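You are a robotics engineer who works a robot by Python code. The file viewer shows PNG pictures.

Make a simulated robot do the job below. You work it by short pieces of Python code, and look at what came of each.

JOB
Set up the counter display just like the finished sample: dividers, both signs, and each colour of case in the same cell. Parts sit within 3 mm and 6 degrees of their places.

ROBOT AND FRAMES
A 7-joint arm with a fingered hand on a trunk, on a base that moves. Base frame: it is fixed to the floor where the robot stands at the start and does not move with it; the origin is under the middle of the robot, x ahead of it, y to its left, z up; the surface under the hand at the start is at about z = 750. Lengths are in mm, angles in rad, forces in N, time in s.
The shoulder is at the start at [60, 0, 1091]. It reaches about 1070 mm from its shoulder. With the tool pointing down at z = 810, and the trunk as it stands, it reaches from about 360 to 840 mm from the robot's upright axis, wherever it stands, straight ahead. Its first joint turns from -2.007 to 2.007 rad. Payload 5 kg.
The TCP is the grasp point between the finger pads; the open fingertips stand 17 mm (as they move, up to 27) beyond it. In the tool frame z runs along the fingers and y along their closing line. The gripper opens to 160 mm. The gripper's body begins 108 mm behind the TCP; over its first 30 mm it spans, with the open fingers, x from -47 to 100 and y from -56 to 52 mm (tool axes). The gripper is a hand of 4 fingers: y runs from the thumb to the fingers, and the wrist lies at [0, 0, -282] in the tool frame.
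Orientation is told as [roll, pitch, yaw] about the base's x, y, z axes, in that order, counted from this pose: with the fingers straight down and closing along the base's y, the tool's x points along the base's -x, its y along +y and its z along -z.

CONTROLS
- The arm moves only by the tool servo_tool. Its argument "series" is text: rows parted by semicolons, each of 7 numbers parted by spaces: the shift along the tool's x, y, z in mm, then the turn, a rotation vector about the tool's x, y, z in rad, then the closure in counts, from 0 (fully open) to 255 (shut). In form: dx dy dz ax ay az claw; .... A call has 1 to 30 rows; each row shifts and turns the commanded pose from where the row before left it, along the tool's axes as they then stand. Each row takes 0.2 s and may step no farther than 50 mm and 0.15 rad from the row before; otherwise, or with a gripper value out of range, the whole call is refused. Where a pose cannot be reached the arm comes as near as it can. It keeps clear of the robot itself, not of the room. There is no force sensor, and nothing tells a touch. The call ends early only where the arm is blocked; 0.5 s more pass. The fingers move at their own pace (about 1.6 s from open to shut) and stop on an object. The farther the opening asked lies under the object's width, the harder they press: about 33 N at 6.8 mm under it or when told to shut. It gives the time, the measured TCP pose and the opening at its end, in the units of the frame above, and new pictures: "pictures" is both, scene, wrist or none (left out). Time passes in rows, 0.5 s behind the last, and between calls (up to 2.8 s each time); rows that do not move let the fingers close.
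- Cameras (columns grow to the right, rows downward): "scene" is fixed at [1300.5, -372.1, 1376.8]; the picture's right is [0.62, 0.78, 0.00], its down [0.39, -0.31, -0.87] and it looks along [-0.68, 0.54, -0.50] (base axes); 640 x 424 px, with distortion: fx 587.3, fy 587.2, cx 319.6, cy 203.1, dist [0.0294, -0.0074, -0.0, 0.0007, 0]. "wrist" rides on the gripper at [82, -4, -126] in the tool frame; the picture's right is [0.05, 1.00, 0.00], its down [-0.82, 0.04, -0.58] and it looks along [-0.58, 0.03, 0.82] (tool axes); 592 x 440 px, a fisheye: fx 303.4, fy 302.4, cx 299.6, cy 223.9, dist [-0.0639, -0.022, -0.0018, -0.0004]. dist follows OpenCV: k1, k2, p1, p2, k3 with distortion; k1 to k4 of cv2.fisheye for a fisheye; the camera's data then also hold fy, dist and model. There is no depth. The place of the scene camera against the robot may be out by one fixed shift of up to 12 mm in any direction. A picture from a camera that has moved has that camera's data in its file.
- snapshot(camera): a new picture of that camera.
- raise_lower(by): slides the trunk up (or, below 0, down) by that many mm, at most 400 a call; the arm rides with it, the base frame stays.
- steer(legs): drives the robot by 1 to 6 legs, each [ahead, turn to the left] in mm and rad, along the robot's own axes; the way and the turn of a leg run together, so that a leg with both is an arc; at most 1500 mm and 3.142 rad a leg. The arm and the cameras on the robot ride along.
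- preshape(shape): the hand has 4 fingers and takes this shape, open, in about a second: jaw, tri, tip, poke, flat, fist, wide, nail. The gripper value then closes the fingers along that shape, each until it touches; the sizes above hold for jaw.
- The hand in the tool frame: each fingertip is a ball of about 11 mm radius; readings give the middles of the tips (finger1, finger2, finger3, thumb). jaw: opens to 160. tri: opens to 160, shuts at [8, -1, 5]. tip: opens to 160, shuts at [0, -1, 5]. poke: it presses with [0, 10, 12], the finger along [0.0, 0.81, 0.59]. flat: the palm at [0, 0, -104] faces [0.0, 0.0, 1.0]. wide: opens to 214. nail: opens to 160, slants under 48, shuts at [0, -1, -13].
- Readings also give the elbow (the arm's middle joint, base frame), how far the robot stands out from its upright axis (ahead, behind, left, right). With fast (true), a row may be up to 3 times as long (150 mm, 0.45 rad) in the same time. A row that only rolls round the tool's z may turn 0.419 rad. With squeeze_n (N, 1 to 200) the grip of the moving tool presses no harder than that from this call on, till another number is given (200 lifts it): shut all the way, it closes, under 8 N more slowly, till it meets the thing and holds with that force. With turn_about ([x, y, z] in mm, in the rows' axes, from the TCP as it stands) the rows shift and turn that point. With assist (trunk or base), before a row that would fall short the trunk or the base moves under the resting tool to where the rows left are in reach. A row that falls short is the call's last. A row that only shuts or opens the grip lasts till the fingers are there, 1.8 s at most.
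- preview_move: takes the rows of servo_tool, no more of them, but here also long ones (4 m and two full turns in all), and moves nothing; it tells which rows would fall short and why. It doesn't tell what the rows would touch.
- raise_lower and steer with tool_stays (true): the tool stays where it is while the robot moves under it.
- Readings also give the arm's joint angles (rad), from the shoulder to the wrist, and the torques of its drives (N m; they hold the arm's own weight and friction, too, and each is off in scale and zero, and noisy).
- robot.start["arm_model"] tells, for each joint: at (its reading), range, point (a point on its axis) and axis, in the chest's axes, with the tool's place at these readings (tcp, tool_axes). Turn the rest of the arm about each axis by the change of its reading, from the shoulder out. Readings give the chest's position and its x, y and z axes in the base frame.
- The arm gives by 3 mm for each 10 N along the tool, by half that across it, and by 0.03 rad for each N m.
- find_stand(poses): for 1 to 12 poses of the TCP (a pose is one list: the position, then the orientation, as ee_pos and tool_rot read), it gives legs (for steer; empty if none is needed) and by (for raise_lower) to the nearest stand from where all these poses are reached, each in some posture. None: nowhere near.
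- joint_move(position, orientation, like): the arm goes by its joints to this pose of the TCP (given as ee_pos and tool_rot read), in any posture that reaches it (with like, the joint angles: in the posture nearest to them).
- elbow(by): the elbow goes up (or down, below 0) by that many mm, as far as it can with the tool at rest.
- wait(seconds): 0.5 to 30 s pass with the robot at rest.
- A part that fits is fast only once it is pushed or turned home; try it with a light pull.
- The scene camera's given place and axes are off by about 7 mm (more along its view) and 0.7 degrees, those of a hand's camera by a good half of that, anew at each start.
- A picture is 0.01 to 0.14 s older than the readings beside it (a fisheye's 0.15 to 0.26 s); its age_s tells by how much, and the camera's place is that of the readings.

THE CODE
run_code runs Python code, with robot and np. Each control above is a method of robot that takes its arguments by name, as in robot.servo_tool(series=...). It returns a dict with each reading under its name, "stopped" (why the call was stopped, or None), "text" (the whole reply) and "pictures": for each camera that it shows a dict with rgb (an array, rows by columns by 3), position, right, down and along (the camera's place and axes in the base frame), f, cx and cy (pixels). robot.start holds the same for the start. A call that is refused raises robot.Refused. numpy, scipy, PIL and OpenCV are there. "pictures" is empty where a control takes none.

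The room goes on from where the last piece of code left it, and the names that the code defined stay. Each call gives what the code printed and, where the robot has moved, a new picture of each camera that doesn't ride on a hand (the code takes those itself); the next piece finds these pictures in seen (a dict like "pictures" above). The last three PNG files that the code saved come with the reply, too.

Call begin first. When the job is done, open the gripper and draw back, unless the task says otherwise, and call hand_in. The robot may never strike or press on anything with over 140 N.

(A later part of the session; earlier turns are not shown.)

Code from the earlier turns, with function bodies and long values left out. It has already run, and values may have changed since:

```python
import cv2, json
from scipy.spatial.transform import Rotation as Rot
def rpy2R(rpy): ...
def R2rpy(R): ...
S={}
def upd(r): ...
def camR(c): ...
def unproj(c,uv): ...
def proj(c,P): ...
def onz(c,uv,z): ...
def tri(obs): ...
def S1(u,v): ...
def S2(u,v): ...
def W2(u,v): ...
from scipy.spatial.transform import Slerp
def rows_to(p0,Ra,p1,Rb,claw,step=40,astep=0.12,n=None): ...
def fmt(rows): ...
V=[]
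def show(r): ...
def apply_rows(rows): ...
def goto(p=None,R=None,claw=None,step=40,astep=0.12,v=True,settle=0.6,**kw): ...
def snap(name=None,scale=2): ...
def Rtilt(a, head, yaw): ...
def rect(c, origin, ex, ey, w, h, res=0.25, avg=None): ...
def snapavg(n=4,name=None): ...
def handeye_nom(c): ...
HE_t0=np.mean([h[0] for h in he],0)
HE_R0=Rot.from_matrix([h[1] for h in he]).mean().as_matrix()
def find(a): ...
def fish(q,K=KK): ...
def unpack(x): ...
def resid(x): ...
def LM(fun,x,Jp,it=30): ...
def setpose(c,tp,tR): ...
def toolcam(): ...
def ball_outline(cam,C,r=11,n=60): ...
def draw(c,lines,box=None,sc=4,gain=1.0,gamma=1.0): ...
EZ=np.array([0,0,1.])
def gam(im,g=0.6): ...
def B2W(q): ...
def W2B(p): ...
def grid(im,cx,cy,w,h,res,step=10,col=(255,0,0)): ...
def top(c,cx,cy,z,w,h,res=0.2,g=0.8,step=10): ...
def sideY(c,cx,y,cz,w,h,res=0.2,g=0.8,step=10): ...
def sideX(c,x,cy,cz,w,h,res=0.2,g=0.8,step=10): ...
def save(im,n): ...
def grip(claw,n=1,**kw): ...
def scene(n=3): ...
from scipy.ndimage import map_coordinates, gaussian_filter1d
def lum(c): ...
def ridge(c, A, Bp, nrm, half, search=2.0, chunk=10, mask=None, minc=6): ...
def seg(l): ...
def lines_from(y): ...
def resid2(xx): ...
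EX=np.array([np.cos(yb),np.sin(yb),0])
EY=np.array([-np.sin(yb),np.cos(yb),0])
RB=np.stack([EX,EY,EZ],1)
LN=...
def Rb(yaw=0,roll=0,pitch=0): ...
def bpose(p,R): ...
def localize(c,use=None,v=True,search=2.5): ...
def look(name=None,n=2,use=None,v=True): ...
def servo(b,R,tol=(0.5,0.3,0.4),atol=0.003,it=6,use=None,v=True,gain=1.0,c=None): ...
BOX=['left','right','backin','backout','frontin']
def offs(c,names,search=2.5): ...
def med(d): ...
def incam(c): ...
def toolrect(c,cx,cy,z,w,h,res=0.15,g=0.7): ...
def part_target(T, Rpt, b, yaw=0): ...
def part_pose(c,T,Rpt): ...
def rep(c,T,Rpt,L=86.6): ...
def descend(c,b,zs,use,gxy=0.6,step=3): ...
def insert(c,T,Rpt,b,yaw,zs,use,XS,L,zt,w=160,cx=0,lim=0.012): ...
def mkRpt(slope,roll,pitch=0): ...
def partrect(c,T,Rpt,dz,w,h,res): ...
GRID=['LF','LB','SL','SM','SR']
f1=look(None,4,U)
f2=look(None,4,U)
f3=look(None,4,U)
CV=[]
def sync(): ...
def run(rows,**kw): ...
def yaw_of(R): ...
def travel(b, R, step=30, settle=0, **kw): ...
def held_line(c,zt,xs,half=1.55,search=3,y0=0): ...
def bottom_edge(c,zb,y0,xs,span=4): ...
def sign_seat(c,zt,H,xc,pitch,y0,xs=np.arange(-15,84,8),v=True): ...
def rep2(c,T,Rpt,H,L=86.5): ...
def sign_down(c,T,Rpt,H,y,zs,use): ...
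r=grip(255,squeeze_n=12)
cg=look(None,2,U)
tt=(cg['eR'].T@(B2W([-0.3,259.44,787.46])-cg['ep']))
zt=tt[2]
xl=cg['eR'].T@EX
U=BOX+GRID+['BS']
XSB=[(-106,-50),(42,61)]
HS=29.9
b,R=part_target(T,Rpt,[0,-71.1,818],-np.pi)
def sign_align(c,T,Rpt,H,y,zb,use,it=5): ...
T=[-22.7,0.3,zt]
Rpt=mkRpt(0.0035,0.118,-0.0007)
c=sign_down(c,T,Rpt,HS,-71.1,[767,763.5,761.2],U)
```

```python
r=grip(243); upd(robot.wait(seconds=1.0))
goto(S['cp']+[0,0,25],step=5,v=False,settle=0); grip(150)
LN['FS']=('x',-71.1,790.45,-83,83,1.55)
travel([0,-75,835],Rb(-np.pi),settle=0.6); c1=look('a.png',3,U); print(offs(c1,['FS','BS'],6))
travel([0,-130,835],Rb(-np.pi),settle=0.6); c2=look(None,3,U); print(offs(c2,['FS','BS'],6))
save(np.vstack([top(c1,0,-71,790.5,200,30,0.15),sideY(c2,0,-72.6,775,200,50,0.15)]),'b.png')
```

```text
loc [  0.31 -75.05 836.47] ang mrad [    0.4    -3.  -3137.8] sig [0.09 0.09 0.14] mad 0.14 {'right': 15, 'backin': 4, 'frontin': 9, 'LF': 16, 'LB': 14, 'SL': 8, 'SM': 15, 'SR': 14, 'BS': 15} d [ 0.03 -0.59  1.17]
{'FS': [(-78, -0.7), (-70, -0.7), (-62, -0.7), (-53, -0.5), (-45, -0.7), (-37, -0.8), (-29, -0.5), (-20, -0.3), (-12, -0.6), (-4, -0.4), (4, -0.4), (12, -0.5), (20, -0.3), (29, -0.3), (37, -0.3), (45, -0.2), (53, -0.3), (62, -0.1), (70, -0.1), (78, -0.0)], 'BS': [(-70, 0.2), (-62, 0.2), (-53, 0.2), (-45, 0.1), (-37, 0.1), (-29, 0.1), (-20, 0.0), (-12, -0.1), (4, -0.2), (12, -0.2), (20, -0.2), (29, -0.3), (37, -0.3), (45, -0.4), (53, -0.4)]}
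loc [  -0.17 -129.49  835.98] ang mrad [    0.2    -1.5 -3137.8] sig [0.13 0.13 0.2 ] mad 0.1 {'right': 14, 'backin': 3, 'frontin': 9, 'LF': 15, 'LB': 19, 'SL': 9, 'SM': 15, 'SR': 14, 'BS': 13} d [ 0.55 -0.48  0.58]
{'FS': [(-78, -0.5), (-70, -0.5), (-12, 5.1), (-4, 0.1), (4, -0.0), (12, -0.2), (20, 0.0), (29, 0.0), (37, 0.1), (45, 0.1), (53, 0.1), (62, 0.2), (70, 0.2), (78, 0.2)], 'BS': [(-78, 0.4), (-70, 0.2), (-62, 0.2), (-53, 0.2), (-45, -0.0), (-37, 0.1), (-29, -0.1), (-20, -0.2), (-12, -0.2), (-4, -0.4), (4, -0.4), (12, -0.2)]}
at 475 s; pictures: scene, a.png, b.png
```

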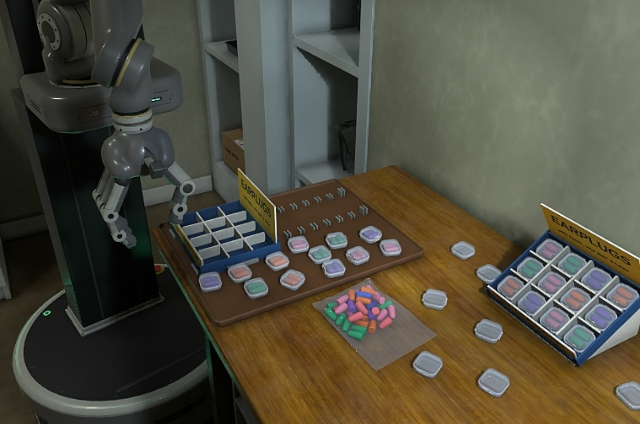

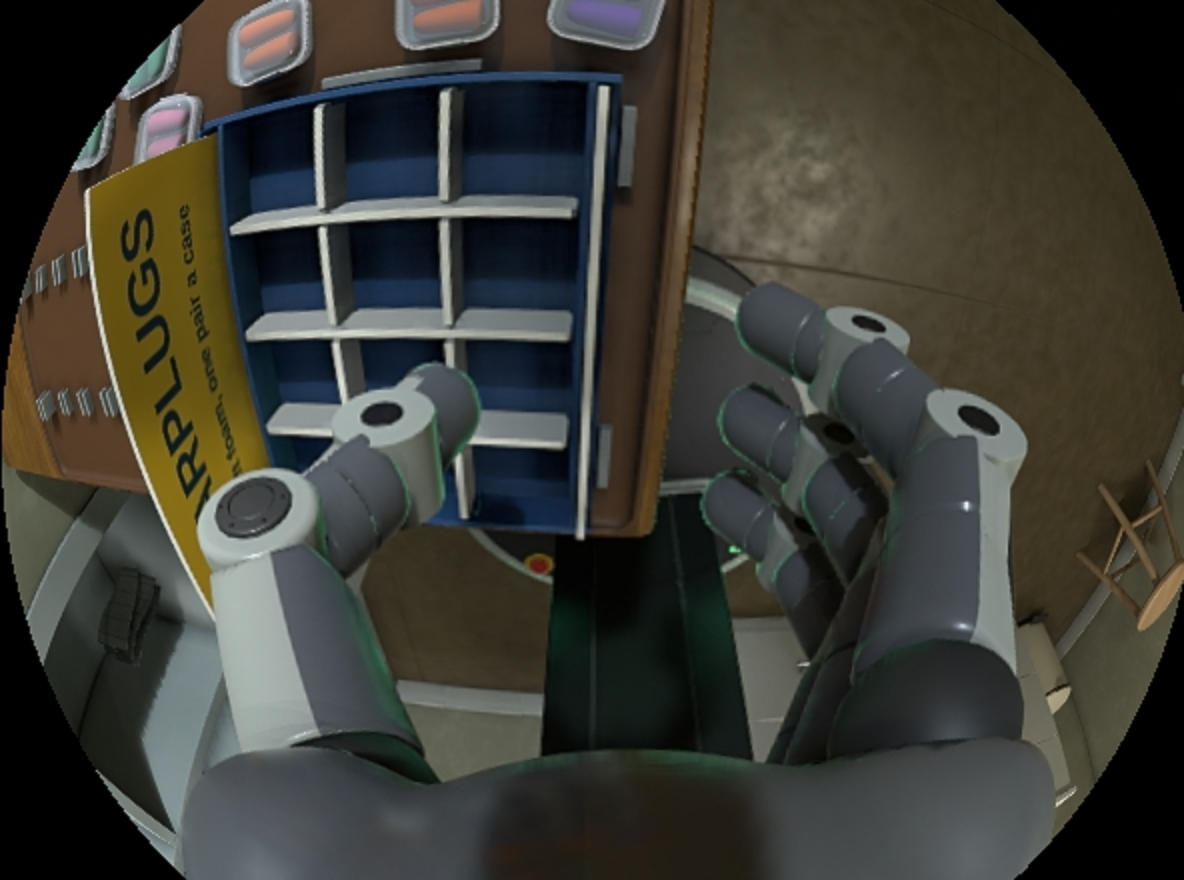

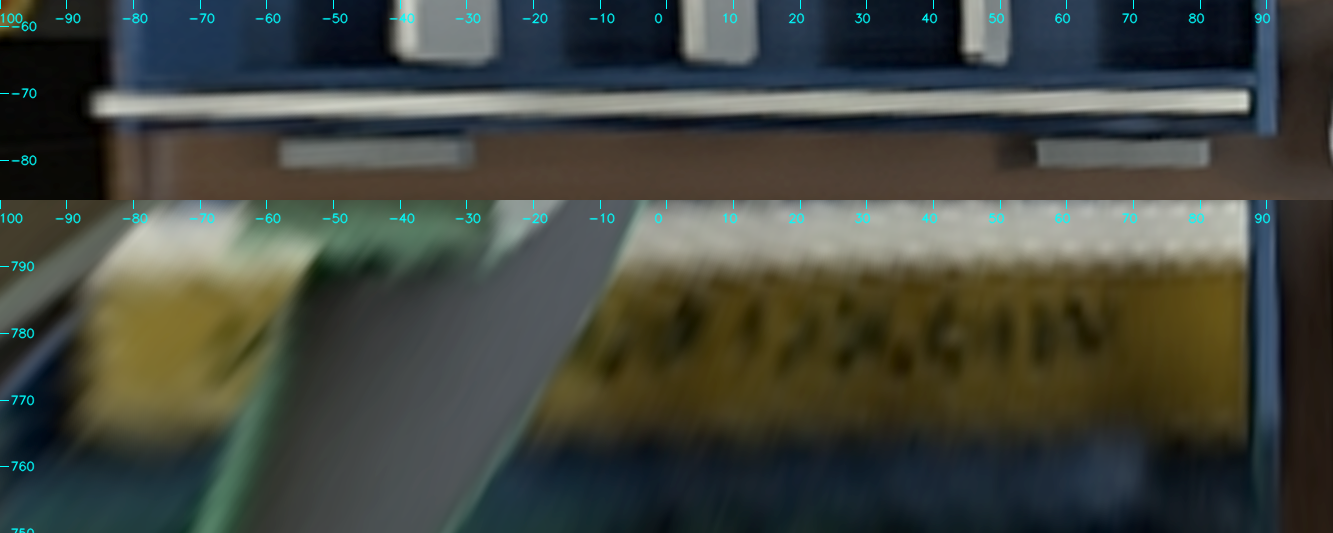

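```python
LN['FS']=('x',-71.4,790.6,-83,83,1.55); LN['BS']=('x',71.6,855.7,-83,83,1.55); U=BOX+GRID+['BS','FS']
travel([20,-60,880],Rb(-np.pi))
def plane(c,org,ang,w,h,res):
    e=EX*np.cos(ang)+EY*np.sin(ang); return grid(gam(rect(c,B2W(org),e,EZ,w,h,res),0.9),0,org[2],w,h,res,5,(0,255,255))
# side faces of case A (121,55) and others
ims=[plane(V[22],[122.8,72.4,766],np.radians(6),60,36,0.1),plane(CV[2],[119.2,72.4,766],np.radians(6),60,36,0.1),plane(CV[0],[122.8,37.6,766],np.radians(6),60,36,0.1),plane(f2,[122.2,-88,766],np.radians(-10),60,36,0.1),plane(f1,[154.5,-41,766],np.radians(88),60,36,0.1),plane(CV[1],[122.2,-1.5,766],np.radians(4),60,36,0.1)]
save(np.vstack([np.hstack(ims[:2]),np.hstack(ims[2:4]),np.hstack(ims[4:])]),'a.png')
save(np.vstack([draw(f1,[],(230,230,430,340),6),draw(f3,[],(230,230,430,340),6)]),'b.png')
```

```text
at 476 s; pictures: scene, a.png, b.png
```

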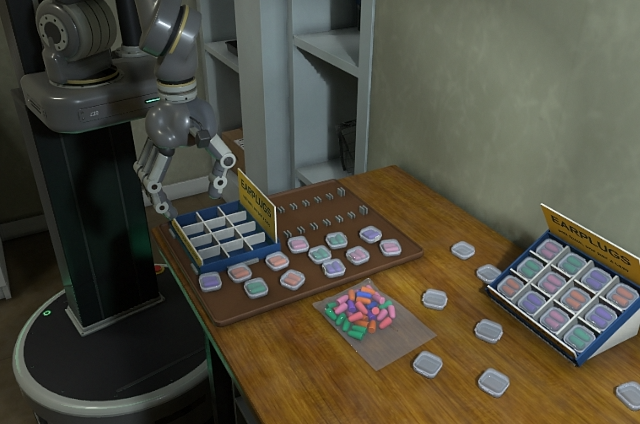

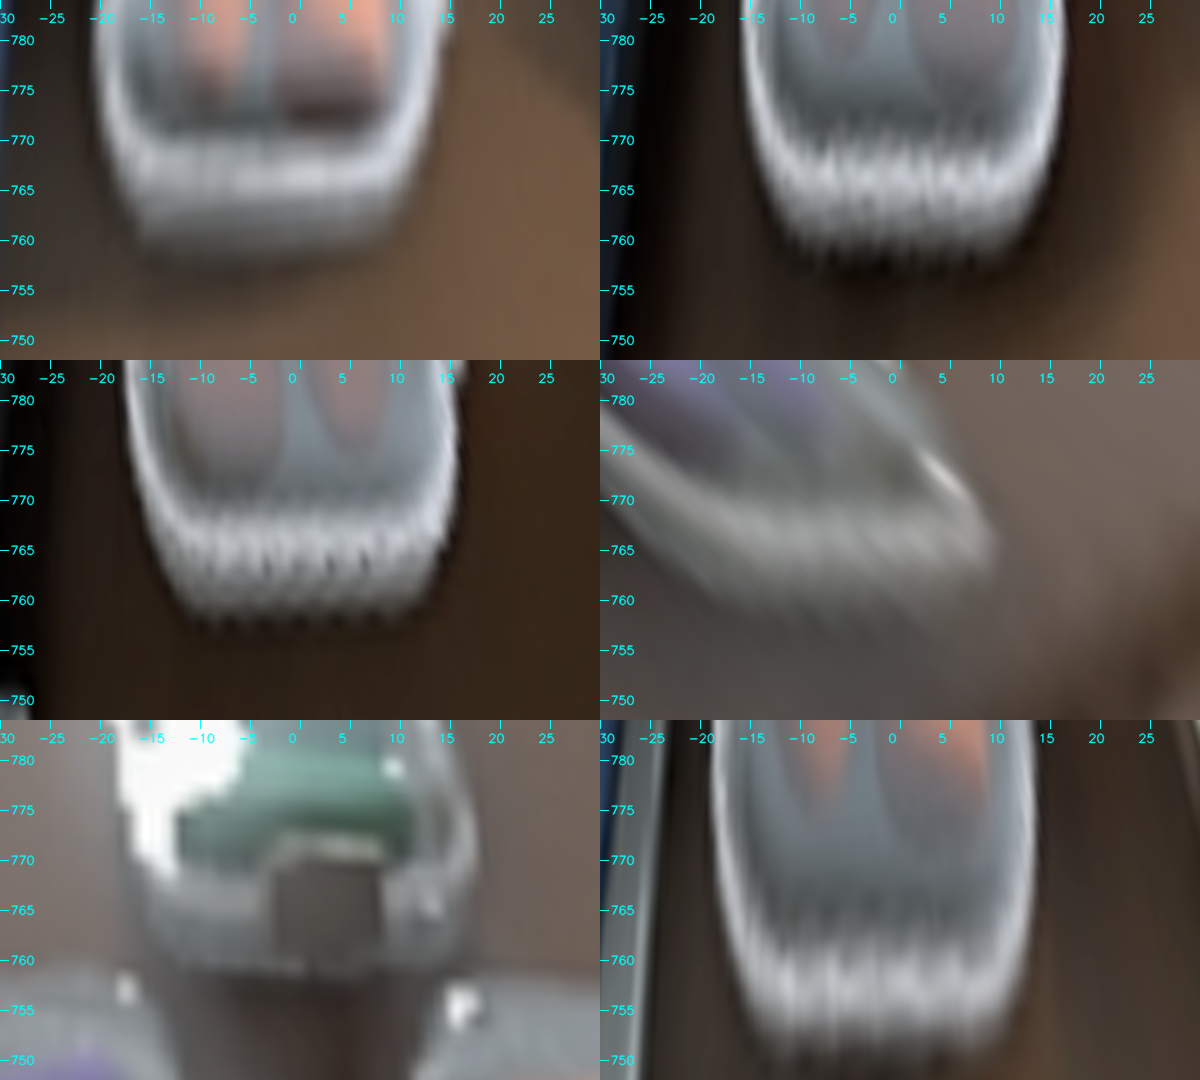

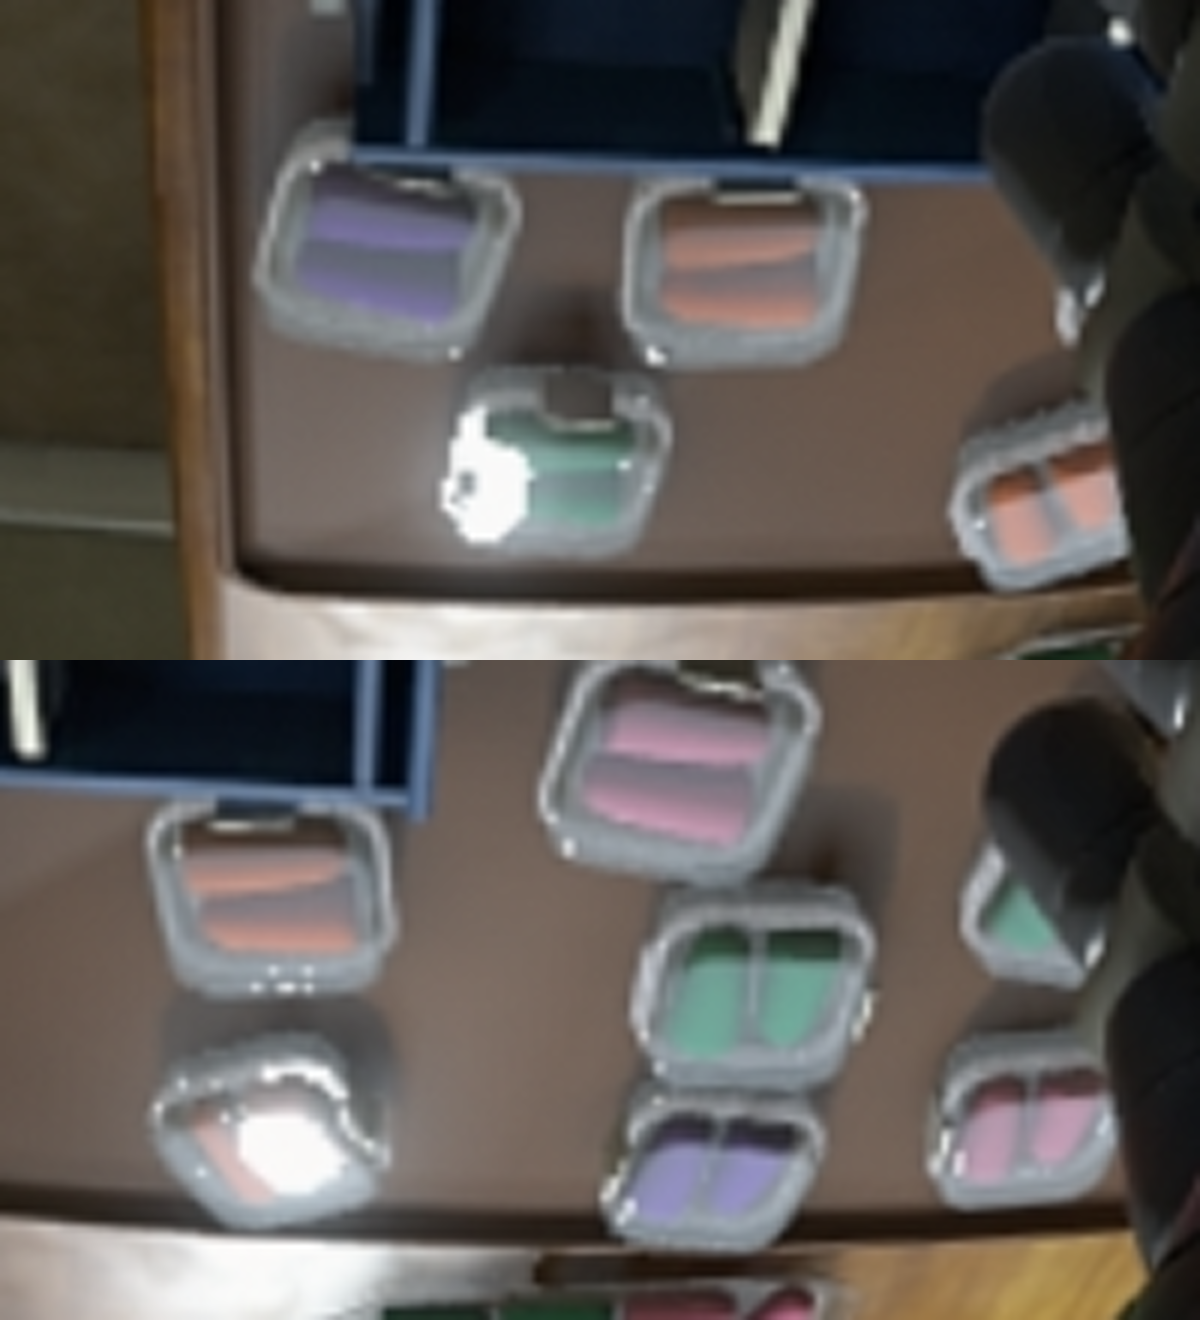

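```python
from scipy.optimize import minimize
from scipy.ndimage import gaussian_filter
def outline(a,rc,n=14):
    pts=[];nr=[]
    for k in range(4):
        Rk=Rot.from_euler('z',k*np.pi/2).as_matrix()[:2,:2]
        for t in np.linspace(-(a-rc),a-rc,n,endpoint=False): pts.append(Rk@[a,t]); nr.append(Rk@[1,0])
        for t in np.linspace(0,np.pi/2,n*3//4,endpoint=False): d=np.array([np.cos(t),np.sin(t)]); pts.append(Rk@(a-rc+rc*d)); nr.append(Rk@d)
    return np.array(pts),np.array(nr)
CA,CRC,CZ=17.2,8.5,766.5
def R2(t): return np.array([[np.cos(t),-np.sin(t)],[np.sin(t),np.cos(t)]])
def ridge_img(c,org,ex,ey,w=70,res=0.2):
    im=rect(c,org,ex,ey,w,w,res).astype(np.float32); g=np.log(im.min(2)+25)
    g=np.minimum(g,np.log(225+25.))
    return im,gaussian_filter(g,0.45/res)-gaussian_filter(g,1.5/res)
def fit_rim(D,th0,w=70,res=0.2,rng=5,arng=10,free=False):
    def sc(p,a=CA,rc=CRC):
        pts=OUT if not free else outline(a,rc)[0]
        q=pts@R2(p[2]/17).T+p[:2]
        v=map_coordinates(D,[(w/2-q[:,1])/res-.5,(q[:,0]+w/2)/res-.5],order=1)
        return -np.mean(np.tanh(v/0.15))
    OUT=outline(CA,CRC)[0]
    best=min(((sc(np.array([x_,y_,t*17])),x_,y_,t*17) for x_ in np.arange(-rng,rng+.1,0.8) for y_ in np.arange(-rng,rng+.1,0.8) for t in th0+np.radians(np.arange(-arng,arng+.1,4))))
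    p0=np.array(best[1:])
    if free:
        p0=np.r_[p0,CA,CRC]; s=minimize(lambda p:sc(p[:3],p[3],p[4]),p0,method='Nelder-Mead',options=dict(initial_simplex=p0+np.r_[np.zeros((1,5)),np.eye(5)*0.5],xatol=0.02,fatol=1e-4))
    else: s=minimize(sc,p0,method='Nelder-Mead',options=dict(initial_simplex=p0+np.r_[np.zeros((1,3)),np.eye(3)*0.5],xatol=0.01,fatol=1e-5))
    p=s.x.copy(); p[2]/=17
    return p,-s.fun
def overlay(im,p,w=70,res=0.2,txt=''):
    im=gam(np.clip(im,0,255),0.8).copy()
    def px(q): return (np.c_[(q[:,0]+w/2)/res-.5,(w/2-q[:,1])/res-.5]*16).astype(np.int32)
    q=outline(CA,CRC)[0][::3]@R2(p[2]).T+p[:2]
    for u in px(q): cv2.circle(im,tuple(int(a) for a in u),14,(255,0,0),-1,cv2.LINE_AA,4)
    cv2.polylines(im,[px(np.array([[21,0],[27,0.]])@R2(p[2]).T+p[:2])],False,(0,255,0),2,cv2.LINE_AA,4)
    cv2.putText(im,txt,(4,16),0,0.5,(255,255,0),1,cv2.LINE_AA); return im
def fit_case(c,x_,y_,th,z=None,txt='',**kw):
    z=CZ if z is None else z
    im,D=ridge_img(c,B2W([x_,y_,z]),EX,EY); p,s=fit_rim(D,th,**kw); ov=overlay(im,p,txt=txt); p[:2]+=[x_,y_]
    return p,s,ov
CS={'A':['orange',121,55,6],'B':['orange',181,54,-62],'C':['orange',121,-19,4],'D':['green',172,-10,-2],'E':['purple',121,-71,-10],'F':['pink',95,114,-9],'G':['green',140,133,-90],'H':['purple',186,133,80],'I':['green',115,182,-100],'J':['pink',174,191,94],'K':['purple',128,249,190],'L':['pink',182,256,-16]}
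for nm in 'AG':
    for c in (V[23],V[22],V[21],V[20],V[9],CV[1],CV[2]):
        k=CS[nm]; p,s,ov=fit_case(c,k[1],k[2],np.radians(k[3]),free=True); print(nm,W2B(c['position']).round(0),p[:2],round(np.degrees(p[2]),1),p[3:],round(s,2))
```

```text
A [ 74. 100. 992.] [121.68  55.03] 7.0 [17.39  9.71] 0.89
A [ 114.  196. 1013.] [121.04  54.93] 5.9 [17.05  6.36] 0.73
A [ 167.   97. 1013.] [121.46  55.16] 6.7 [17.03  7.77] 0.83
A [ 156.  165. 1034.] [121.17  54.83] 4.2 [18.08 12.13] 0.8
A [ 125.  135. 1013.] [121.16  55.15] 5.4 [17.44  8.99] 0.86
A [112.  42. 945.] [120.89  55.29] 7.0 [16.93  7.58] 0.92
A [114. 130. 948.] [121.39  55.6 ] 6.7 [16.8   5.38] 0.85
G [ 74. 100. 992.] [140.48 131.32] -91.0 [17.    7.62] 0.8
G [ 114.  196. 1013.] [140.32 131.15] -90.5 [17.42  9.76] 0.89
G [ 167.   97. 1013.] [140.08 131.38] -90.7 [16.91  7.15] 0.86
G [ 156.  165. 1034.] [140.12 131.37] -90.8 [17.37  9.95] 0.9
G [ 125.  135. 1013.] [140.29 131.6 ] -90.7 [17.44 10.  ] 0.92
G [112.  42. 945.] [140.09 130.83] -90.4 [17.36  9.67] 0.82
G [114. 130. 948.] [140.6  132.74] -90.1 [17.74 10.45] 0.89
at 476 s; pictures: none, as the robot has not moved
```

```python
CA,CRC=17.35,9.5
src={'A':CV[1],'B':CV[1],'C':CV[0],'D':CV[0],'E':CV[0],'F':V[21],'G':V[21],'H':V[21],'I':V[21],'J':V[21],'K':CV[3],'L':CV[3]}
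ims=[]
for nm,k in CS.items():
    p,s,ov=fit_case(src[nm],k[1],k[2],np.radians(k[3]),txt=nm+' '+k[0]); k[1:]=[round(p[0],1),round(p[1],1),round(np.degrees(p[2]),1)]; print(nm,k,round(s,2)); ims.append(ov)
save(np.vstack([np.hstack(ims[i:i+4]) for i in (0,4,8)]),'a.png')
save(np.hstack([top(c,210,20,762,50,100,0.15,0.6,5) for c in (CV[1],CV[4],V[11],V[2])]),'b.png')
```

```text
A ['orange', np.float64(121.3), np.float64(55.3), np.float64(6.8)] 0.91
B ['orange', np.float64(182.7), np.float64(54.3), np.float64(-62.0)] 0.82
C ['orange', np.float64(121.1), np.float64(-18.0), np.float64(3.9)] 0.92
D ['green', np.float64(174.3), np.float64(-10.3), np.float64(-2.7)] 0.87
E ['purple', np.float64(120.4), np.float64(-71.6), np.float64(-11.1)] 0.9
F ['pink', np.float64(93.4), np.float64(112.0), np.float64(-10.2)] 0.81
G ['green', np.float64(140.1), np.float64(131.2), np.float64(-90.8)] 0.84
H ['purple', np.float64(187.5), np.float64(132.9), np.float64(80.9)] 0.91
I ['green', np.float64(115.0), np.float64(181.4), np.float64(-100.4)] 0.83
J ['pink', np.float64(175.5), np.float64(191.3), np.float64(94.3)] 0.87
K ['purple', np.float64(127.8), np.float64(250.0), np.float64(189.3)] 0.89
L ['pink', np.float64(183.9), np.float64(257.1), np.float64(-18.3)] 0.83
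at 476 s; pictures: a.png, b.png
```

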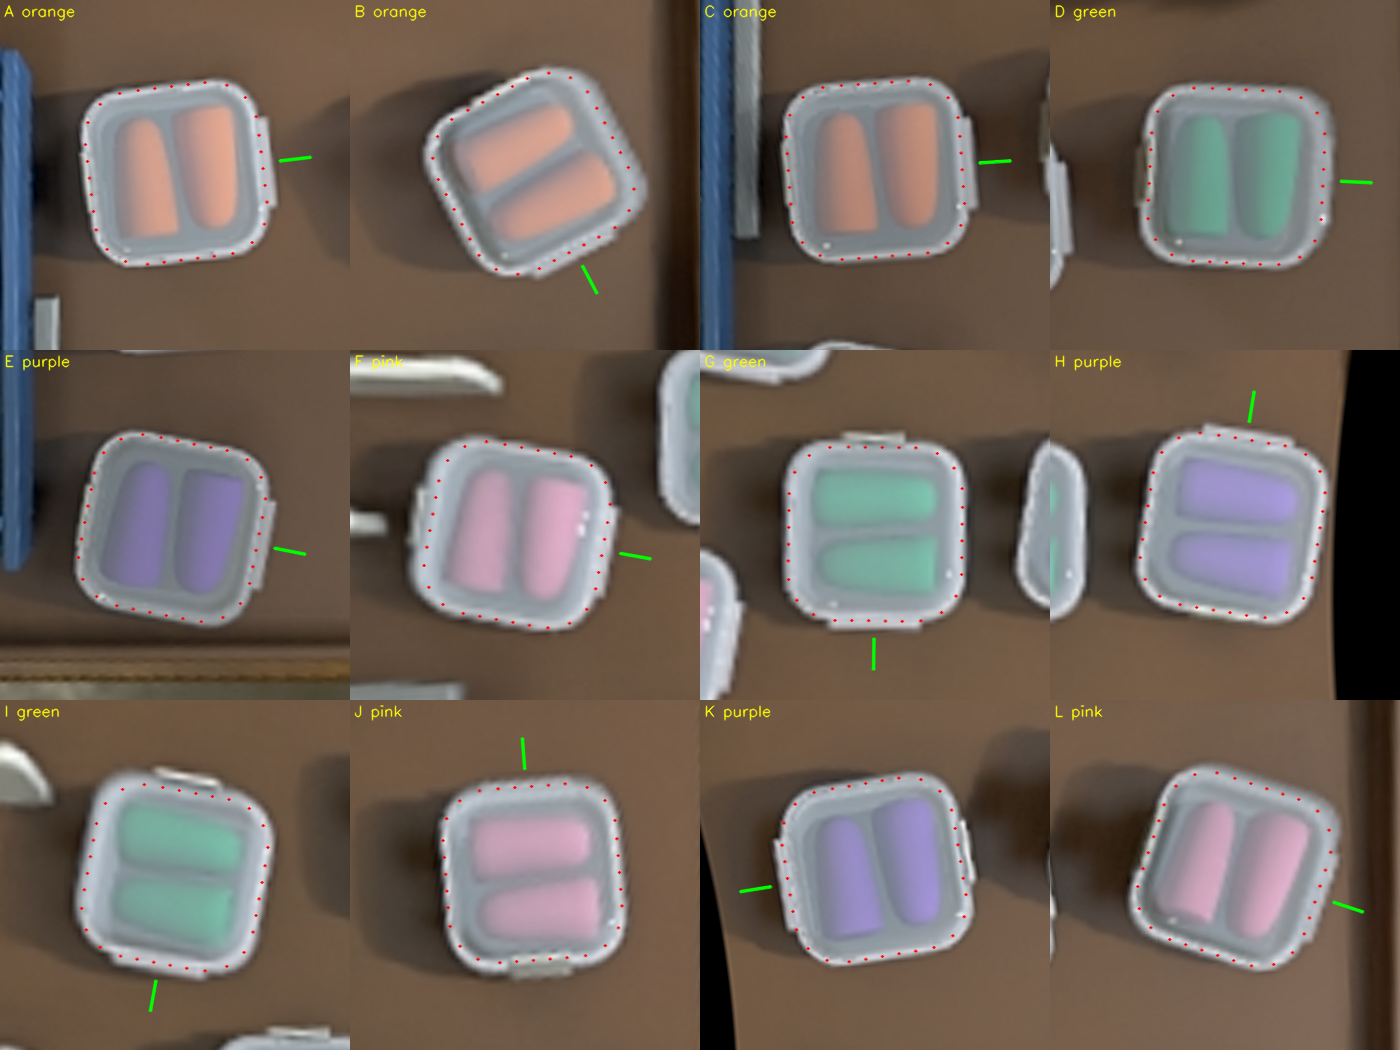

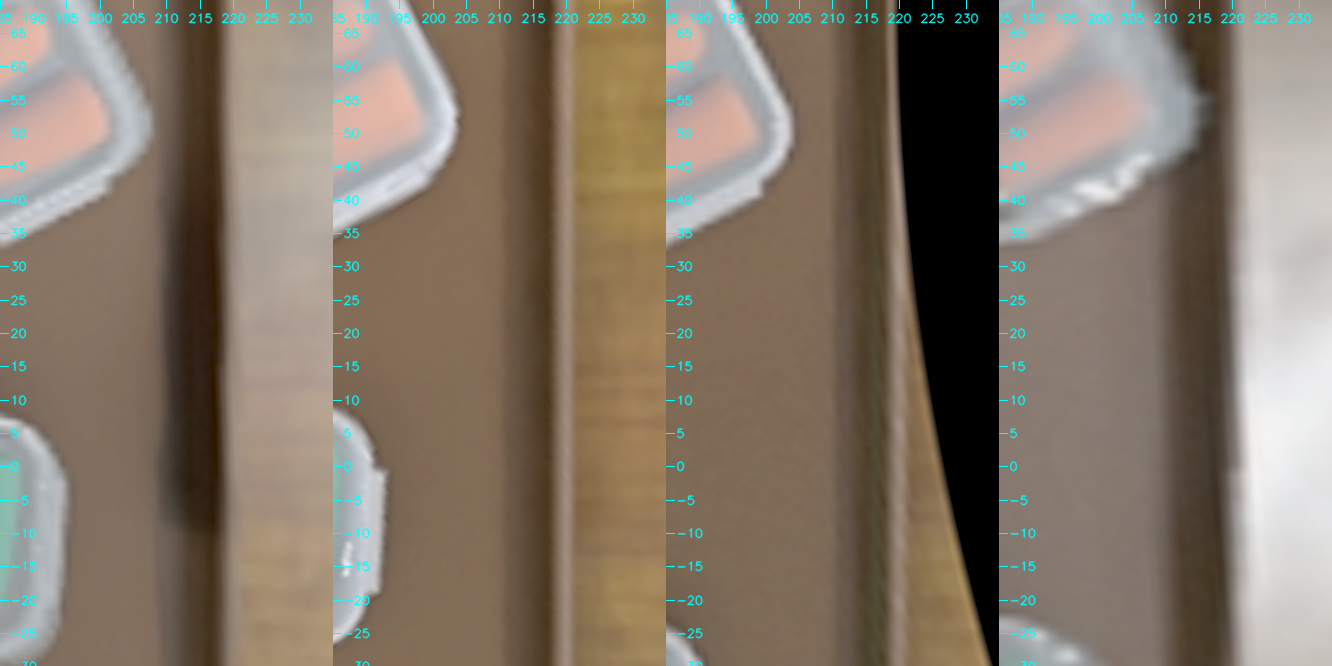

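```python
def hand_pts(g,idle='relaxed'):
    t=(g-7.3)/(40.7-7.3); L=lambda a,b:np.array(a,float)+(np.array(b,float)-np.array(a,float))*t
    fin=[(L([0,13.8,6.1],[0,30.9,5.7]),10.7),(L([0,34.4,-13.1],[0,49.3,-13]),11),(L([0,52,-52],[0,61.5,-54.5]),12.5),(np.array([0,38.7,-119]),14)]
    th=[(L([0,-16.5,3.9],[0,-32.8,4.3]),12.6),(L([0,-30.8,-20],[0,-44.7,-20.5]),13.5),(L([0,-54.5,-55],[0,-64.5,-58]),15.5),(np.array([0,-35,-109]),18)]
    ch={'finger':fin,'thumb':th}
    for sx in (30,-30):
        if idle=='relaxed': ch[f'idle{sx}']=[(np.array([sx,125,-15]),11),(np.array([sx,110,-38]),11.5),(np.array([sx,83,-71]),13),(np.array([sx,38.7,-119]),14)]
        else: ch[f'idle{sx}']=[(np.array([sx,94,5.5]),11),(np.array([sx,92,-21]),11.5),(np.array([sx,72,-60]),13),(np.array([sx,38.7,-119]),14)]
    P=[];Rr=[];N=[]
    for n,c_ in ch.items():
        for (a,ra),(b,rb) in zip(c_[:-1],c_[1:]):
            for s in np.linspace(0,1,12): P.append(a+(b-a)*s); Rr.append(ra+(rb-ra)*s); N.append(n)
    for x_ in (-28,0,28):
        for y_ in (-35,0,32):
            for z_ in (-128,-150): P.append([x_,y_,z_]); Rr.append(24); N.append('palm')
    for x_ in (65,85): P.append([x_,-4,-135]); Rr.append(24); N.append('cam')
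    return np.array(P,float),np.array(Rr),np.array(N)
def sd_box(P,c,h,th=0,rc=0):
    q=P-np.array(c,float); q[:,:2]=q[:,:2]@R2(th); d=np.abs(q[:,:2])-(np.array(h[:2])-rc)
    dxy=np.linalg.norm(np.maximum(d,0),axis=1)+np.minimum(d.max(1),0)-rc; dz=np.abs(q[:,2])-h[2]
    return np.hypot(np.maximum(dxy,0),np.maximum(dz,0))+np.minimum(np.maximum(dxy,dz),0)
def obstacles(skip=None,tray=None):
    ob={}
    for nm,k in (CS if tray is None else tray).items():
        if nm!=skip: ob[nm]=([k[1],k[2],766],[18,18,8.5],np.radians(k[3]),10)
    for x_ in (-90,-45,0,45,90): ob[f'wx{x_}']=([x_,0,769],[1.5,76 if abs(x_)==90 else 66,11.5],0,0)
    for y_ in (-67.5,-22.5,22.5,67.5): ob[f'wy{y_}']=([0,y_,769],[90,1.5,11.5],0,0)
    ob['back']=([0,74.65,772],[91,1.2,14],0,0); ob['BS']=([0,71.5,808],[86.6,1.6,47.8],0,0); ob['FS']=([0,-71.3,775.5],[86.6,1.6,15.2],0,0)
    ob['stopR']=([96,0,760],[2.6,32,4],0,0); ob['stopB']=([62,79.5,760],[15,2.6,4],0,0); ob['stopF']=([62,-79.5,760],[15,2.6,4],0,0)
    ob['hold']=([43.5,200,760],[8,92,2.6],0,0); ob['hold2']=([-43.5,200,760],[8,92,2.6],0,0); ob['holdbig']=([0,288.5,764],[52,4.5,6.5],0,0)
    ob['rimR']=([219.5,100,759],[2.5,210,3.6],0,0); ob['rimF']=([60,-98.5,759],[170,2.5,3.6],0,0); ob['rimB']=([60,305,759],[170,2.5,3.6],0,0)
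    return ob
def clear(b,R,g,ob,idle='relaxed',parts=None):
    P,Rr,N=hand_pts(g,idle); Pw=np.array(b)+P@(RB.T@R).T; out={}
    for on,(c_,h,th,rc) in ob.items():
        d=sd_box(Pw,c_,h,th,rc)-Rr
        for grp in ('finger','thumb','idle','palm','cam'):
            m=np.char.startswith(N,grp); v=d[m].min()
            if grp not in out or v<out[grp][0]: out[grp]=(round(float(v),1),on)
    return out
PIN=np.array([0,0,5.0])
def grasp_pose(x_,y_,z,psi,tilt=0,roll=0.02):
    # pinch centre at (x,y,z); tilt>0 leans the body toward tool +x (camera side)
    R=Rb(psi)@Rot.from_euler('y',-tilt).as_matrix()@Rot.from_euler('x',-roll).as_matrix()
    return W2B(B2W([x_,y_,z])-R@PIN),R
b,R=grasp_pose(0,0,772,0,0.3); print(RB.T@R)
def wrap(psi):
    while psi>np.radians(100): psi-=2*np.pi
    while psi<np.radians(-260): psi+=2*np.pi
    return psi
def options(nm,tray=None,g=41):
    k=(CS if tray is None else tray)[nm]
    for lab,d in (('+90',0),('-90',180),('tabA',90),('tabB',-90)):
        psi=wrap(np.radians(k[3]+d)); b,R=grasp_pose(k[1],k[2],772,psi); ob=obstacles(nm,tray)
        a=clear(b,R,g+(3 if lab[0]=='t' else 0),ob); d_=clear(b,R,g,ob,'droop')
        print(nm,k[0],lab,round(np.degrees(psi)),'fin',a['finger'],'th',a['thumb'],'idle',a['idle'],'droop',d_['idle'],'palm',min(a['palm'],a['cam']))
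for nm in CS: options(nm)
```

```text
[[-0.96 -0.01  0.3 ]
 [ 0.    1.    0.02]
 [-0.3   0.02 -0.96]]
A orange +90 7 fin (-0.1, 'F') th (5.7, 'C') idle (9.2, 'I') droop (-8.0, 'G') palm (26.6, 'BS')
A orange -90 -173 fin (4.9, 'C') th (-1.5, 'F') idle (9.0, 'E') droop (-4.2, 'D') palm (27.2, 'BS')
A orange tabA 97 fin (-11.1, 'wx90') th (-8.0, 'B') idle (-12.9, 'BS') droop (-11.8, 'back') palm (26.3, 'BS')
A orange tabB -83 fin (-6.3, 'B') th (-11.2, 'wx90') idle (26.4, 'rimR') droop (-0.2, 'rimR') palm (24.8, 'BS')
B orange +90 -62 fin (0.9, 'rimR') th (1.1, 'A') idle (53.9, 'rimR') droop (20.5, 'rimR') palm (46.0, 'BS')
B orange -90 -242 fin (2.4, 'A') th (-1.8, 'rimR') idle (3.0, 'wy22.5') droop (-12.1, 'C') palm (51.9, 'BS')
B orange tabA 28 fin (12.5, 'G') th (7.2, 'D') idle (10.5, 'J') droop (-10.5, 'F') palm (52.2, 'BS')
B orange tabB -152 fin (8.6, 'D') th (15.0, 'G') idle (21.0, 'rimR') droop (8.8, 'rimR') palm (48.4, 'BS')
C orange +90 4 fin (4.6, 'A') th (-10.9, 'E') idle (-13.8, 'BS') droop (-13.0, 'BS') palm (54.5, 'BS')
C orange -90 -176 fin (-9.0, 'E') th (5.4, 'A') idle (39.6, 'rimF') droop (2.9, 'rimF') palm (47.4, 'BS')
C orange tabA 94 fin (-10.8, 'wx90') th (-13.0, 'D') idle (2.8, 'FS') droop (0.6, 'wy-67.5') palm (55.6, 'BS')
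C orange tabB -86 fin (-9.9, 'D') th (-12.4, 'wy-22.5') idle (27.4, 'rimR') droop (-0.2, 'rimR') palm (36.3, 'BS')
D green +90 -3 fin (-3.0, 'B') th (23.8, 'E') idle (9.0, 'G') droop (2.6, 'rimR') palm (69.1, 'BS')
D green -90 -183 fin (24.7, 'E') th (-4.0, 'B') idle (34.2, 'rimR') droop (-0.1, 'rimF') palm (64.5, 'BS')
D green tabA 87 fin (-9.8, 'C') th (-0.1, 'rimR') idle (3.1, 'wy22.5') droop (-11.0, 'wy22.5') palm (68.9, 'BS')
D green tabB -93 fin (3.1, 'rimR') th (-12.4, 'C') idle (68.9, 'rimR') droop (35.1, 'rimR') palm (62.8, 'BS')
E purple +90 -11 fin (-8.3, 'C') th (-2.7, 'rimF') idle (9.0, 'B') droop (-4.3, 'D') palm (90.4, 'FS')
E purple -90 -191 fin (-1.3, 'rimF') th (-10.3, 'C') idle (78.5, 'rimF') droop (47.1, 'rimF') palm (87.2, 'BS')
E purple tabA 79 fin (-10.6, 'wx90') th (7.5, 'rimF') idle (-5.4, 'FS') droop (-10.9, 'wy-22.5') palm (91.1, 'FS')
E purple tabB -101 fin (9.7, 'rimF') th (-11.6, 'wy-67.5') idle (27.3, 'rimR') droop (-0.2, 'rimR') palm (66.9, 'BS')
F pink +90 -10 fin (4.2, 'I') th (-13.9, 'BS') idle (9.9, 'K') droop (-2.1, 'I') palm (24.5, 'BS')
F pink -90 -190 fin (-11.7, 'back') th (4.9, 'I') idle (3.1, 'wx45') droop (-10.3, 'wx45') palm (26.8, 'BS')
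F pink tabA 80 fin (2.9, 'hold') th (-4.7, 'G') idle (9.3, 'BS') droop (6.7, 'BS') palm (26.6, 'BS')
F pink tabB -100 fin (-2.7, 'G') th (-0.3, 'hold') idle (11.2, 'B') droop (-12.1, 'H') palm (26.6, 'BS')
G green +90 -91 fin (-12.9, 'H') th (-9.0, 'F') idle (41.9, 'rimR') droop (4.9, 'rimR') palm (35.4, 'BS')
G green -90 89 fin (-7.1, 'F') th (-15.1, 'H') idle (16.0, 'BS') droop (-0.2, 'hold') palm (39.1, 'BS')
G green tabA -1 fin (-0.9, 'I') th (8.2, 'A') idle (9.0, 'L') droop (-2.9, 'K') palm (34.4, 'BS')
G green tabB -181 fin (7.2, 'A') th (-2.9, 'I') idle (9.0, 'D') droop (-10.6, 'A') palm (38.9, 'BS')
H purple +90 81 fin (-12.1, 'G') th (-3.2, 'rimR') idle (15.3, 'F') droop (-12.1, 'I') palm (67.6, 'BS')
H purple -90 -99 fin (-1.4, 'rimR') th (-15.1, 'G') idle (75.9, 'rimR') droop (43.6, 'rimR') palm (61.5, 'BS')
H purple tabA -189 fin (6.7, 'B') th (-5.0, 'J') idle (10.1, 'D') droop (-7.7, 'A') palm (67.8, 'BS')
H purple tabB -9 fin (-3.6, 'J') th (7.6, 'B') idle (9.0, 'L') droop (-0.2, 'L') palm (63.2, 'BS')
I green +90 -100 fin (-1.7, 'J') th (19.3, 'hold') idle (22.3, 'H') droop (-12.1, 'H') palm (73.2, 'BS')
I green -90 80 fin (19.6, 'hold') th (-2.8, 'J') idle (28.1, 'hold2') droop (2.2, 'hold') palm (39.9, 'BS')
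I green tabA -10 fin (0.3, 'K') th (2.0, 'G') idle (19.8, 'L') droop (-4.2, 'L') palm (64.9, 'BS')
I green tabB -190 fin (3.1, 'F') th (0.0, 'K') idle (-12.5, 'BS') droop (-1.9, 'F') palm (72.6, 'BS')
J pink +90 94 fin (-5.1, 'I') th (0.2, 'rimR') idle (20.9, 'hold') droop (8.7, 'I') palm (94.5, 'BS')
J pink -90 -86 fin (3.4, 'rimR') th (-6.3, 'I') idle (69.1, 'rimR') droop (35.3, 'rimR') palm (89.4, 'BS')
J pink tabA -176 fin (-7.3, 'H') th (0.0, 'L') idle (10.7, 'B') droop (0.7, 'rimR') palm (94.4, 'BS')
J pink tabB 4 fin (0.4, 'L') th (-9.2, 'H') idle (21.4, 'rimB') droop (2.7, 'K') palm (88.2, 'BS')
K purple +90 -171 fin (5.0, 'I') th (9.5, 'rimB') idle (9.0, 'H') droop (-0.4, 'I') palm (106.8, 'L')
K purple -90 9 fin (11.6, 'rimB') th (5.2, 'I') idle (56.9, 'rimB') droop (21.3, 'rimB') palm (106.0, 'I')
K purple tabA -81 fin (-9.2, 'L') th (29.2, 'hold') idle (24.7, 'rimB') droop (-0.1, 'rimR') palm (107.1, 'I')
K purple tabB 99 fin (27.8, 'hold') th (-11.1, 'L') idle (23.3, 'holdbig') droop (-0.2, 'hold') palm (101.7, 'BS')
L pink +90 -18 fin (7.3, 'rimB') th (1.1, 'J') idle (58.3, 'rimB') droop (22.5, 'rimB') palm (105.9, 'K')
L pink -90 -198 fin (1.2, 'J') th (4.4, 'rimB') idle (9.0, 'H') droop (-12.1, 'I') palm (107.1, 'K')
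L pink tabA 72 fin (-3.3, 'K') th (-3.2, 'rimR') idle (18.3, 'holdbig') droop (2.2, 'rimB') palm (107.1, 'K')
L pink tabB -108 fin (-1.1, 'rimR') th (-5.0, 'K') idle (65.5, 'rimR') droop (32.1, 'rimR') palm (105.8, 'K')
at 476 s; pictures: none, as the robot has not moved
```

```python
def snap(name=None,scale=2):
    r=robot.snapshot(camera='wrist'); c=dict(r['pictures']['wrist']); R_=camR(c); U_,_,Vt=np.linalg.svd(R_); kR=U_@Vt@HE_R0.T; kp=np.array(c['position'])-kR@HE_t0
    c['tp']=(S['p']+kp)/2; c['tR']=Rot.from_matrix([S['R'],kR]).mean().as_matrix(); c['cp']=S['cp'].copy(); c['cR']=S['cR'].copy(); c['i']=len(V); c['rd']=S['r']; V.append(c)
    return c
def cur(): return W2B(S['cp']),S['cR']
def path_clear(b0,Ra,b1,Rb_,g,skip=None,held=False):
    ob=obstacles(skip); sl=Slerp([0,1],Rot.from_matrix([Ra,Rb_])); best=(1e9,)
    for s in np.linspace(0,1,14):
        b=np.array(b0)+(np.array(b1)-np.array(b0))*s; R=sl(s).as_matrix()
        for idle in (('relaxed','droop') if held else ('relaxed',)):
            for k,v in clear(b,R,g,ob,idle).items():
                if v[0]<best[0]: best=(v[0],v[1],k,idle,round(s,2))
        if held:
            P=b+(RB.T@R@(PIN+[0,0,6]))[None]
            for on,(c_,h,th,rc) in ob.items():
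                d=float(sd_box(P.copy(),c_,h,th,rc)[0])-25
                if d<best[0] and on in('BS','FS'): best=(round(d,1),on,'case','',round(s,2))
    return best
def safe(b,R,g=42,minc=6,skip=None,held=False,step=30,settle=0):
    b=np.array(b,float); b0,Ra=cur(); y0,y1=yaw_of(Ra),yaw_of(R); legs=[(b,R)]
    if abs(y1-y0)>2.0: legs=[((b0+b)/2,Rb((y0+y1)/2)),(b,R)]
    pb,pR=b0,Ra
    for bb,RR in legs:
        m=path_clear(pb,pR,bb,RR,g,skip,held)
        if m[0]<minc: raise RuntimeError(f'path too close {m}')
        pb,pR=bb,RR
    for i,(bb,RR) in enumerate(legs): goto(B2W(bb),RR,step=step,v=False,settle=settle if i==len(legs)-1 else 0)
ZH=905
def over(b,R,g=42,skip=None,held=False,settle=0.7,minc=6):
    # up, across, down
    b0,Ra=cur()
    if b0[2]<ZH-1: safe([b0[0],b0[1],ZH],Ra,g,-3,skip,held,step=25)
    safe([b[0],b[1],ZH],R,g,minc,skip,held)
    safe(b,R,g,2,skip,held,step=25,settle=settle)
goto(B2W([60,-40,930]),v=False)
upd(robot.preshape(shape='tip')); S['claw']=0
def claw_for(g): return int(round(255*(1-g/160)))
r=grip(claw_for(42)); print(r['opening'],r['fingertips'])
nm='K'; k=CS[nm]; psi=wrap(np.radians(k[3]+180)); b,R=grasp_pose(k[1],k[2],797,psi)
over(b,R)
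c=look('a.png',2,U); p,s,ov=fit_case(c,k[1],k[2],np.radians(k[3])); print(p[:2],np.degrees(p[2]),s); save(ov,'b.png')
```

```text
43.1 [[30.1, 124.9, -15.2], [-1.0, 31.2, 6.0], [-29.2, 124.9, -14.2], [0.3, -33.1, 3.1]]
loc [127.86 250.18 803.04] ang mrad [ 25.1   8.  159.2] sig [0.36 0.52 0.51] mad 0.62 {'right': 2, 'backin': 2, 'backout': 2} d [ 0.06 -0.57  0.61]
[127.31 249.38] 189.3643037351031 0.7470227098552731
at 490 s; pictures: scene, a.png, b.png
```

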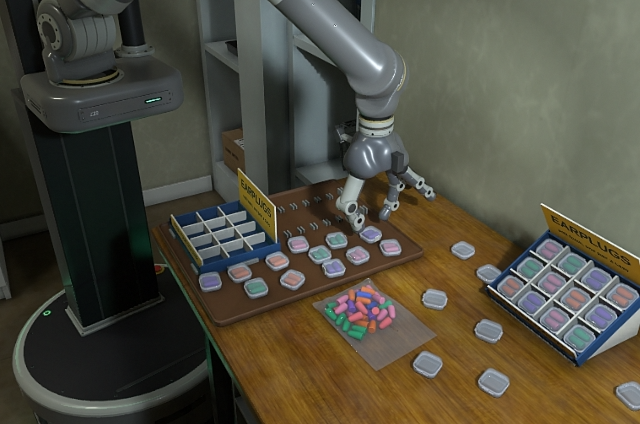

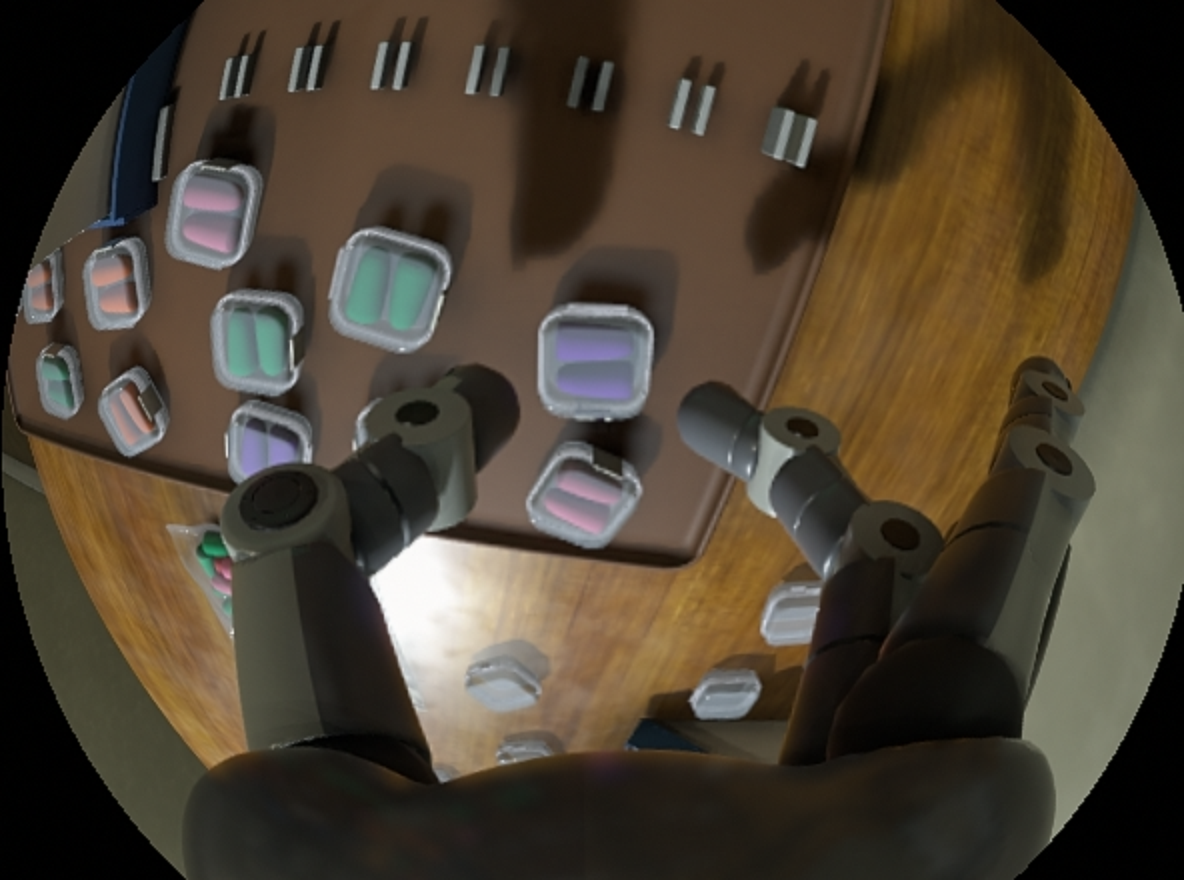

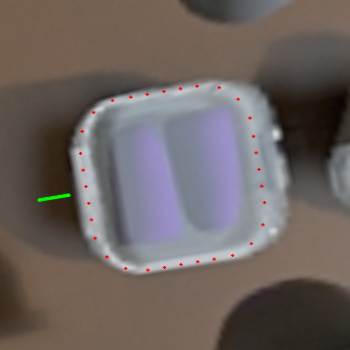

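```python
def plain(n=2):
    c=snapavg(n); setpose(c,c['tp'],c['tR']); return c
def pinch_of(c): return W2B(c['ep']+c['eR']@PIN)
def approach(nm,dpsi,zs=(783,772),tilt=0,off=0):
    k=CS[nm]; ims=[]; c=plain()
    for z in list(zs)+[None]:
        p,s,ov=fit_case(c,k[1],k[2],np.radians(k[3]),txt=nm); ims.append(ov)
        print('  pinch',pinch_of(c),'case',p[:2],round(np.degrees(p[2]),1),'score',round(s,2),'cmd-act',RB.T@(S['cp']-c['ep']))
        if z is None: break
        if s<0.5: save(np.hstack(ims),'b.png'); raise RuntimeError('poor fit')
        k[1:]=[p[0],p[1],np.degrees(p[2])]
        b,R=grasp_pose(p[0],p[1],z,wrap(p[2]+np.radians(dpsi)),tilt); tgt=B2W(b)+off*R[:,1]
        goto(S['cp']+(tgt-c['ep']),Rot.from_rotvec(0.7*Rot.from_matrix(R@c['eR'].T).as_rotvec()).as_matrix()@S['cR'],step=4,v=False); c=plain()
    return c,ims
def inhand(c,T0,Rc):
    # fit the seam in the tool frame; T0 centre guess, Rc axes (x hinge dir, z up)
    im,D=ridge_img(incam(c),T0,Rc[:,0],Rc[:,1]); p,s=fit_rim(D,0,rng=3,arng=8)
    return T0+Rc[:,:2]@p[:2],Rc@Rot.from_euler('z',p[2]).as_matrix(),s,overlay(im,p,txt='in hand'),p
c,ims=approach('K',180)
k=CS['K']; T0=c['eR'].T@(B2W([k[1],k[2],CZ])-c['ep']); Rc=c['eR'].T@RB@Rot.from_euler('z',np.radians(k[3])).as_matrix()
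r=grip(255,squeeze_n=6); print(r['t'],r['opening'],r['fingertips'])
c=plain(); Tc,Rc2,s,ov,p=inhand(c,T0,Rc); ims.append(ov); print(T0,Tc,np.degrees(p[2]),s)
goto(S['cp']+[0,0,30],step=6,v=False); print(S['r']['opening'],S['r']['fingertips'])
c=plain(3); Tc,Rc2,s,ov,p=inhand(c,T0,Rc); ims.append(ov); print(T0,Tc,np.degrees(p[2]),s)
save(np.hstack(ims[1:]),'b.png'); save(draw(c,[],(180,120,420,300),5),'a.png')
sc_=scene(); save(cv2.resize(sc_['rgb'][160:270,310:450],None,fx=8,fy=8,interpolation=cv2.INTER_CUBIC),'c.png')
```

```text
pinch [127.75 250.88 797.43] case [126.91 249.89] 189.2 score 0.74 cmd-act [ 0.02 -0.86 -0.43]
  pinch [126.2  249.39 782.99] case [127.25 249.14] 189.2 score 0.71 cmd-act [ 0.74 -0.36 -0.42]
  pinch [128.2  250.34 773.64] case [128.4  250.31] 189.8 score 0.73 cmd-act [-0.2  -1.56 -2.06]
495.1 30.7 [[30.5, 102.1, 1.2], [-0.5, 26.6, 6.4], [-29.3, 105.9, -1.0], [0.1, -26.6, 3.8]]
[ 1.16 -1.16 12.11] [ 0.33 -0.56 12.13] -6.45528542003261 0.5099690882526824
30.5 [[29.8, 94.1, 3.3], [-0.5, 26.6, 6.4], [-30.1, 94.3, 5.4], [0.1, -26.6, 3.8]]
[ 1.16 -1.16 12.11] [ 0.06 -0.5  12.13] -6.7878038913736995 0.3965386010697503
at 497 s; pictures: scene, b.png, a.png, c.png
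```

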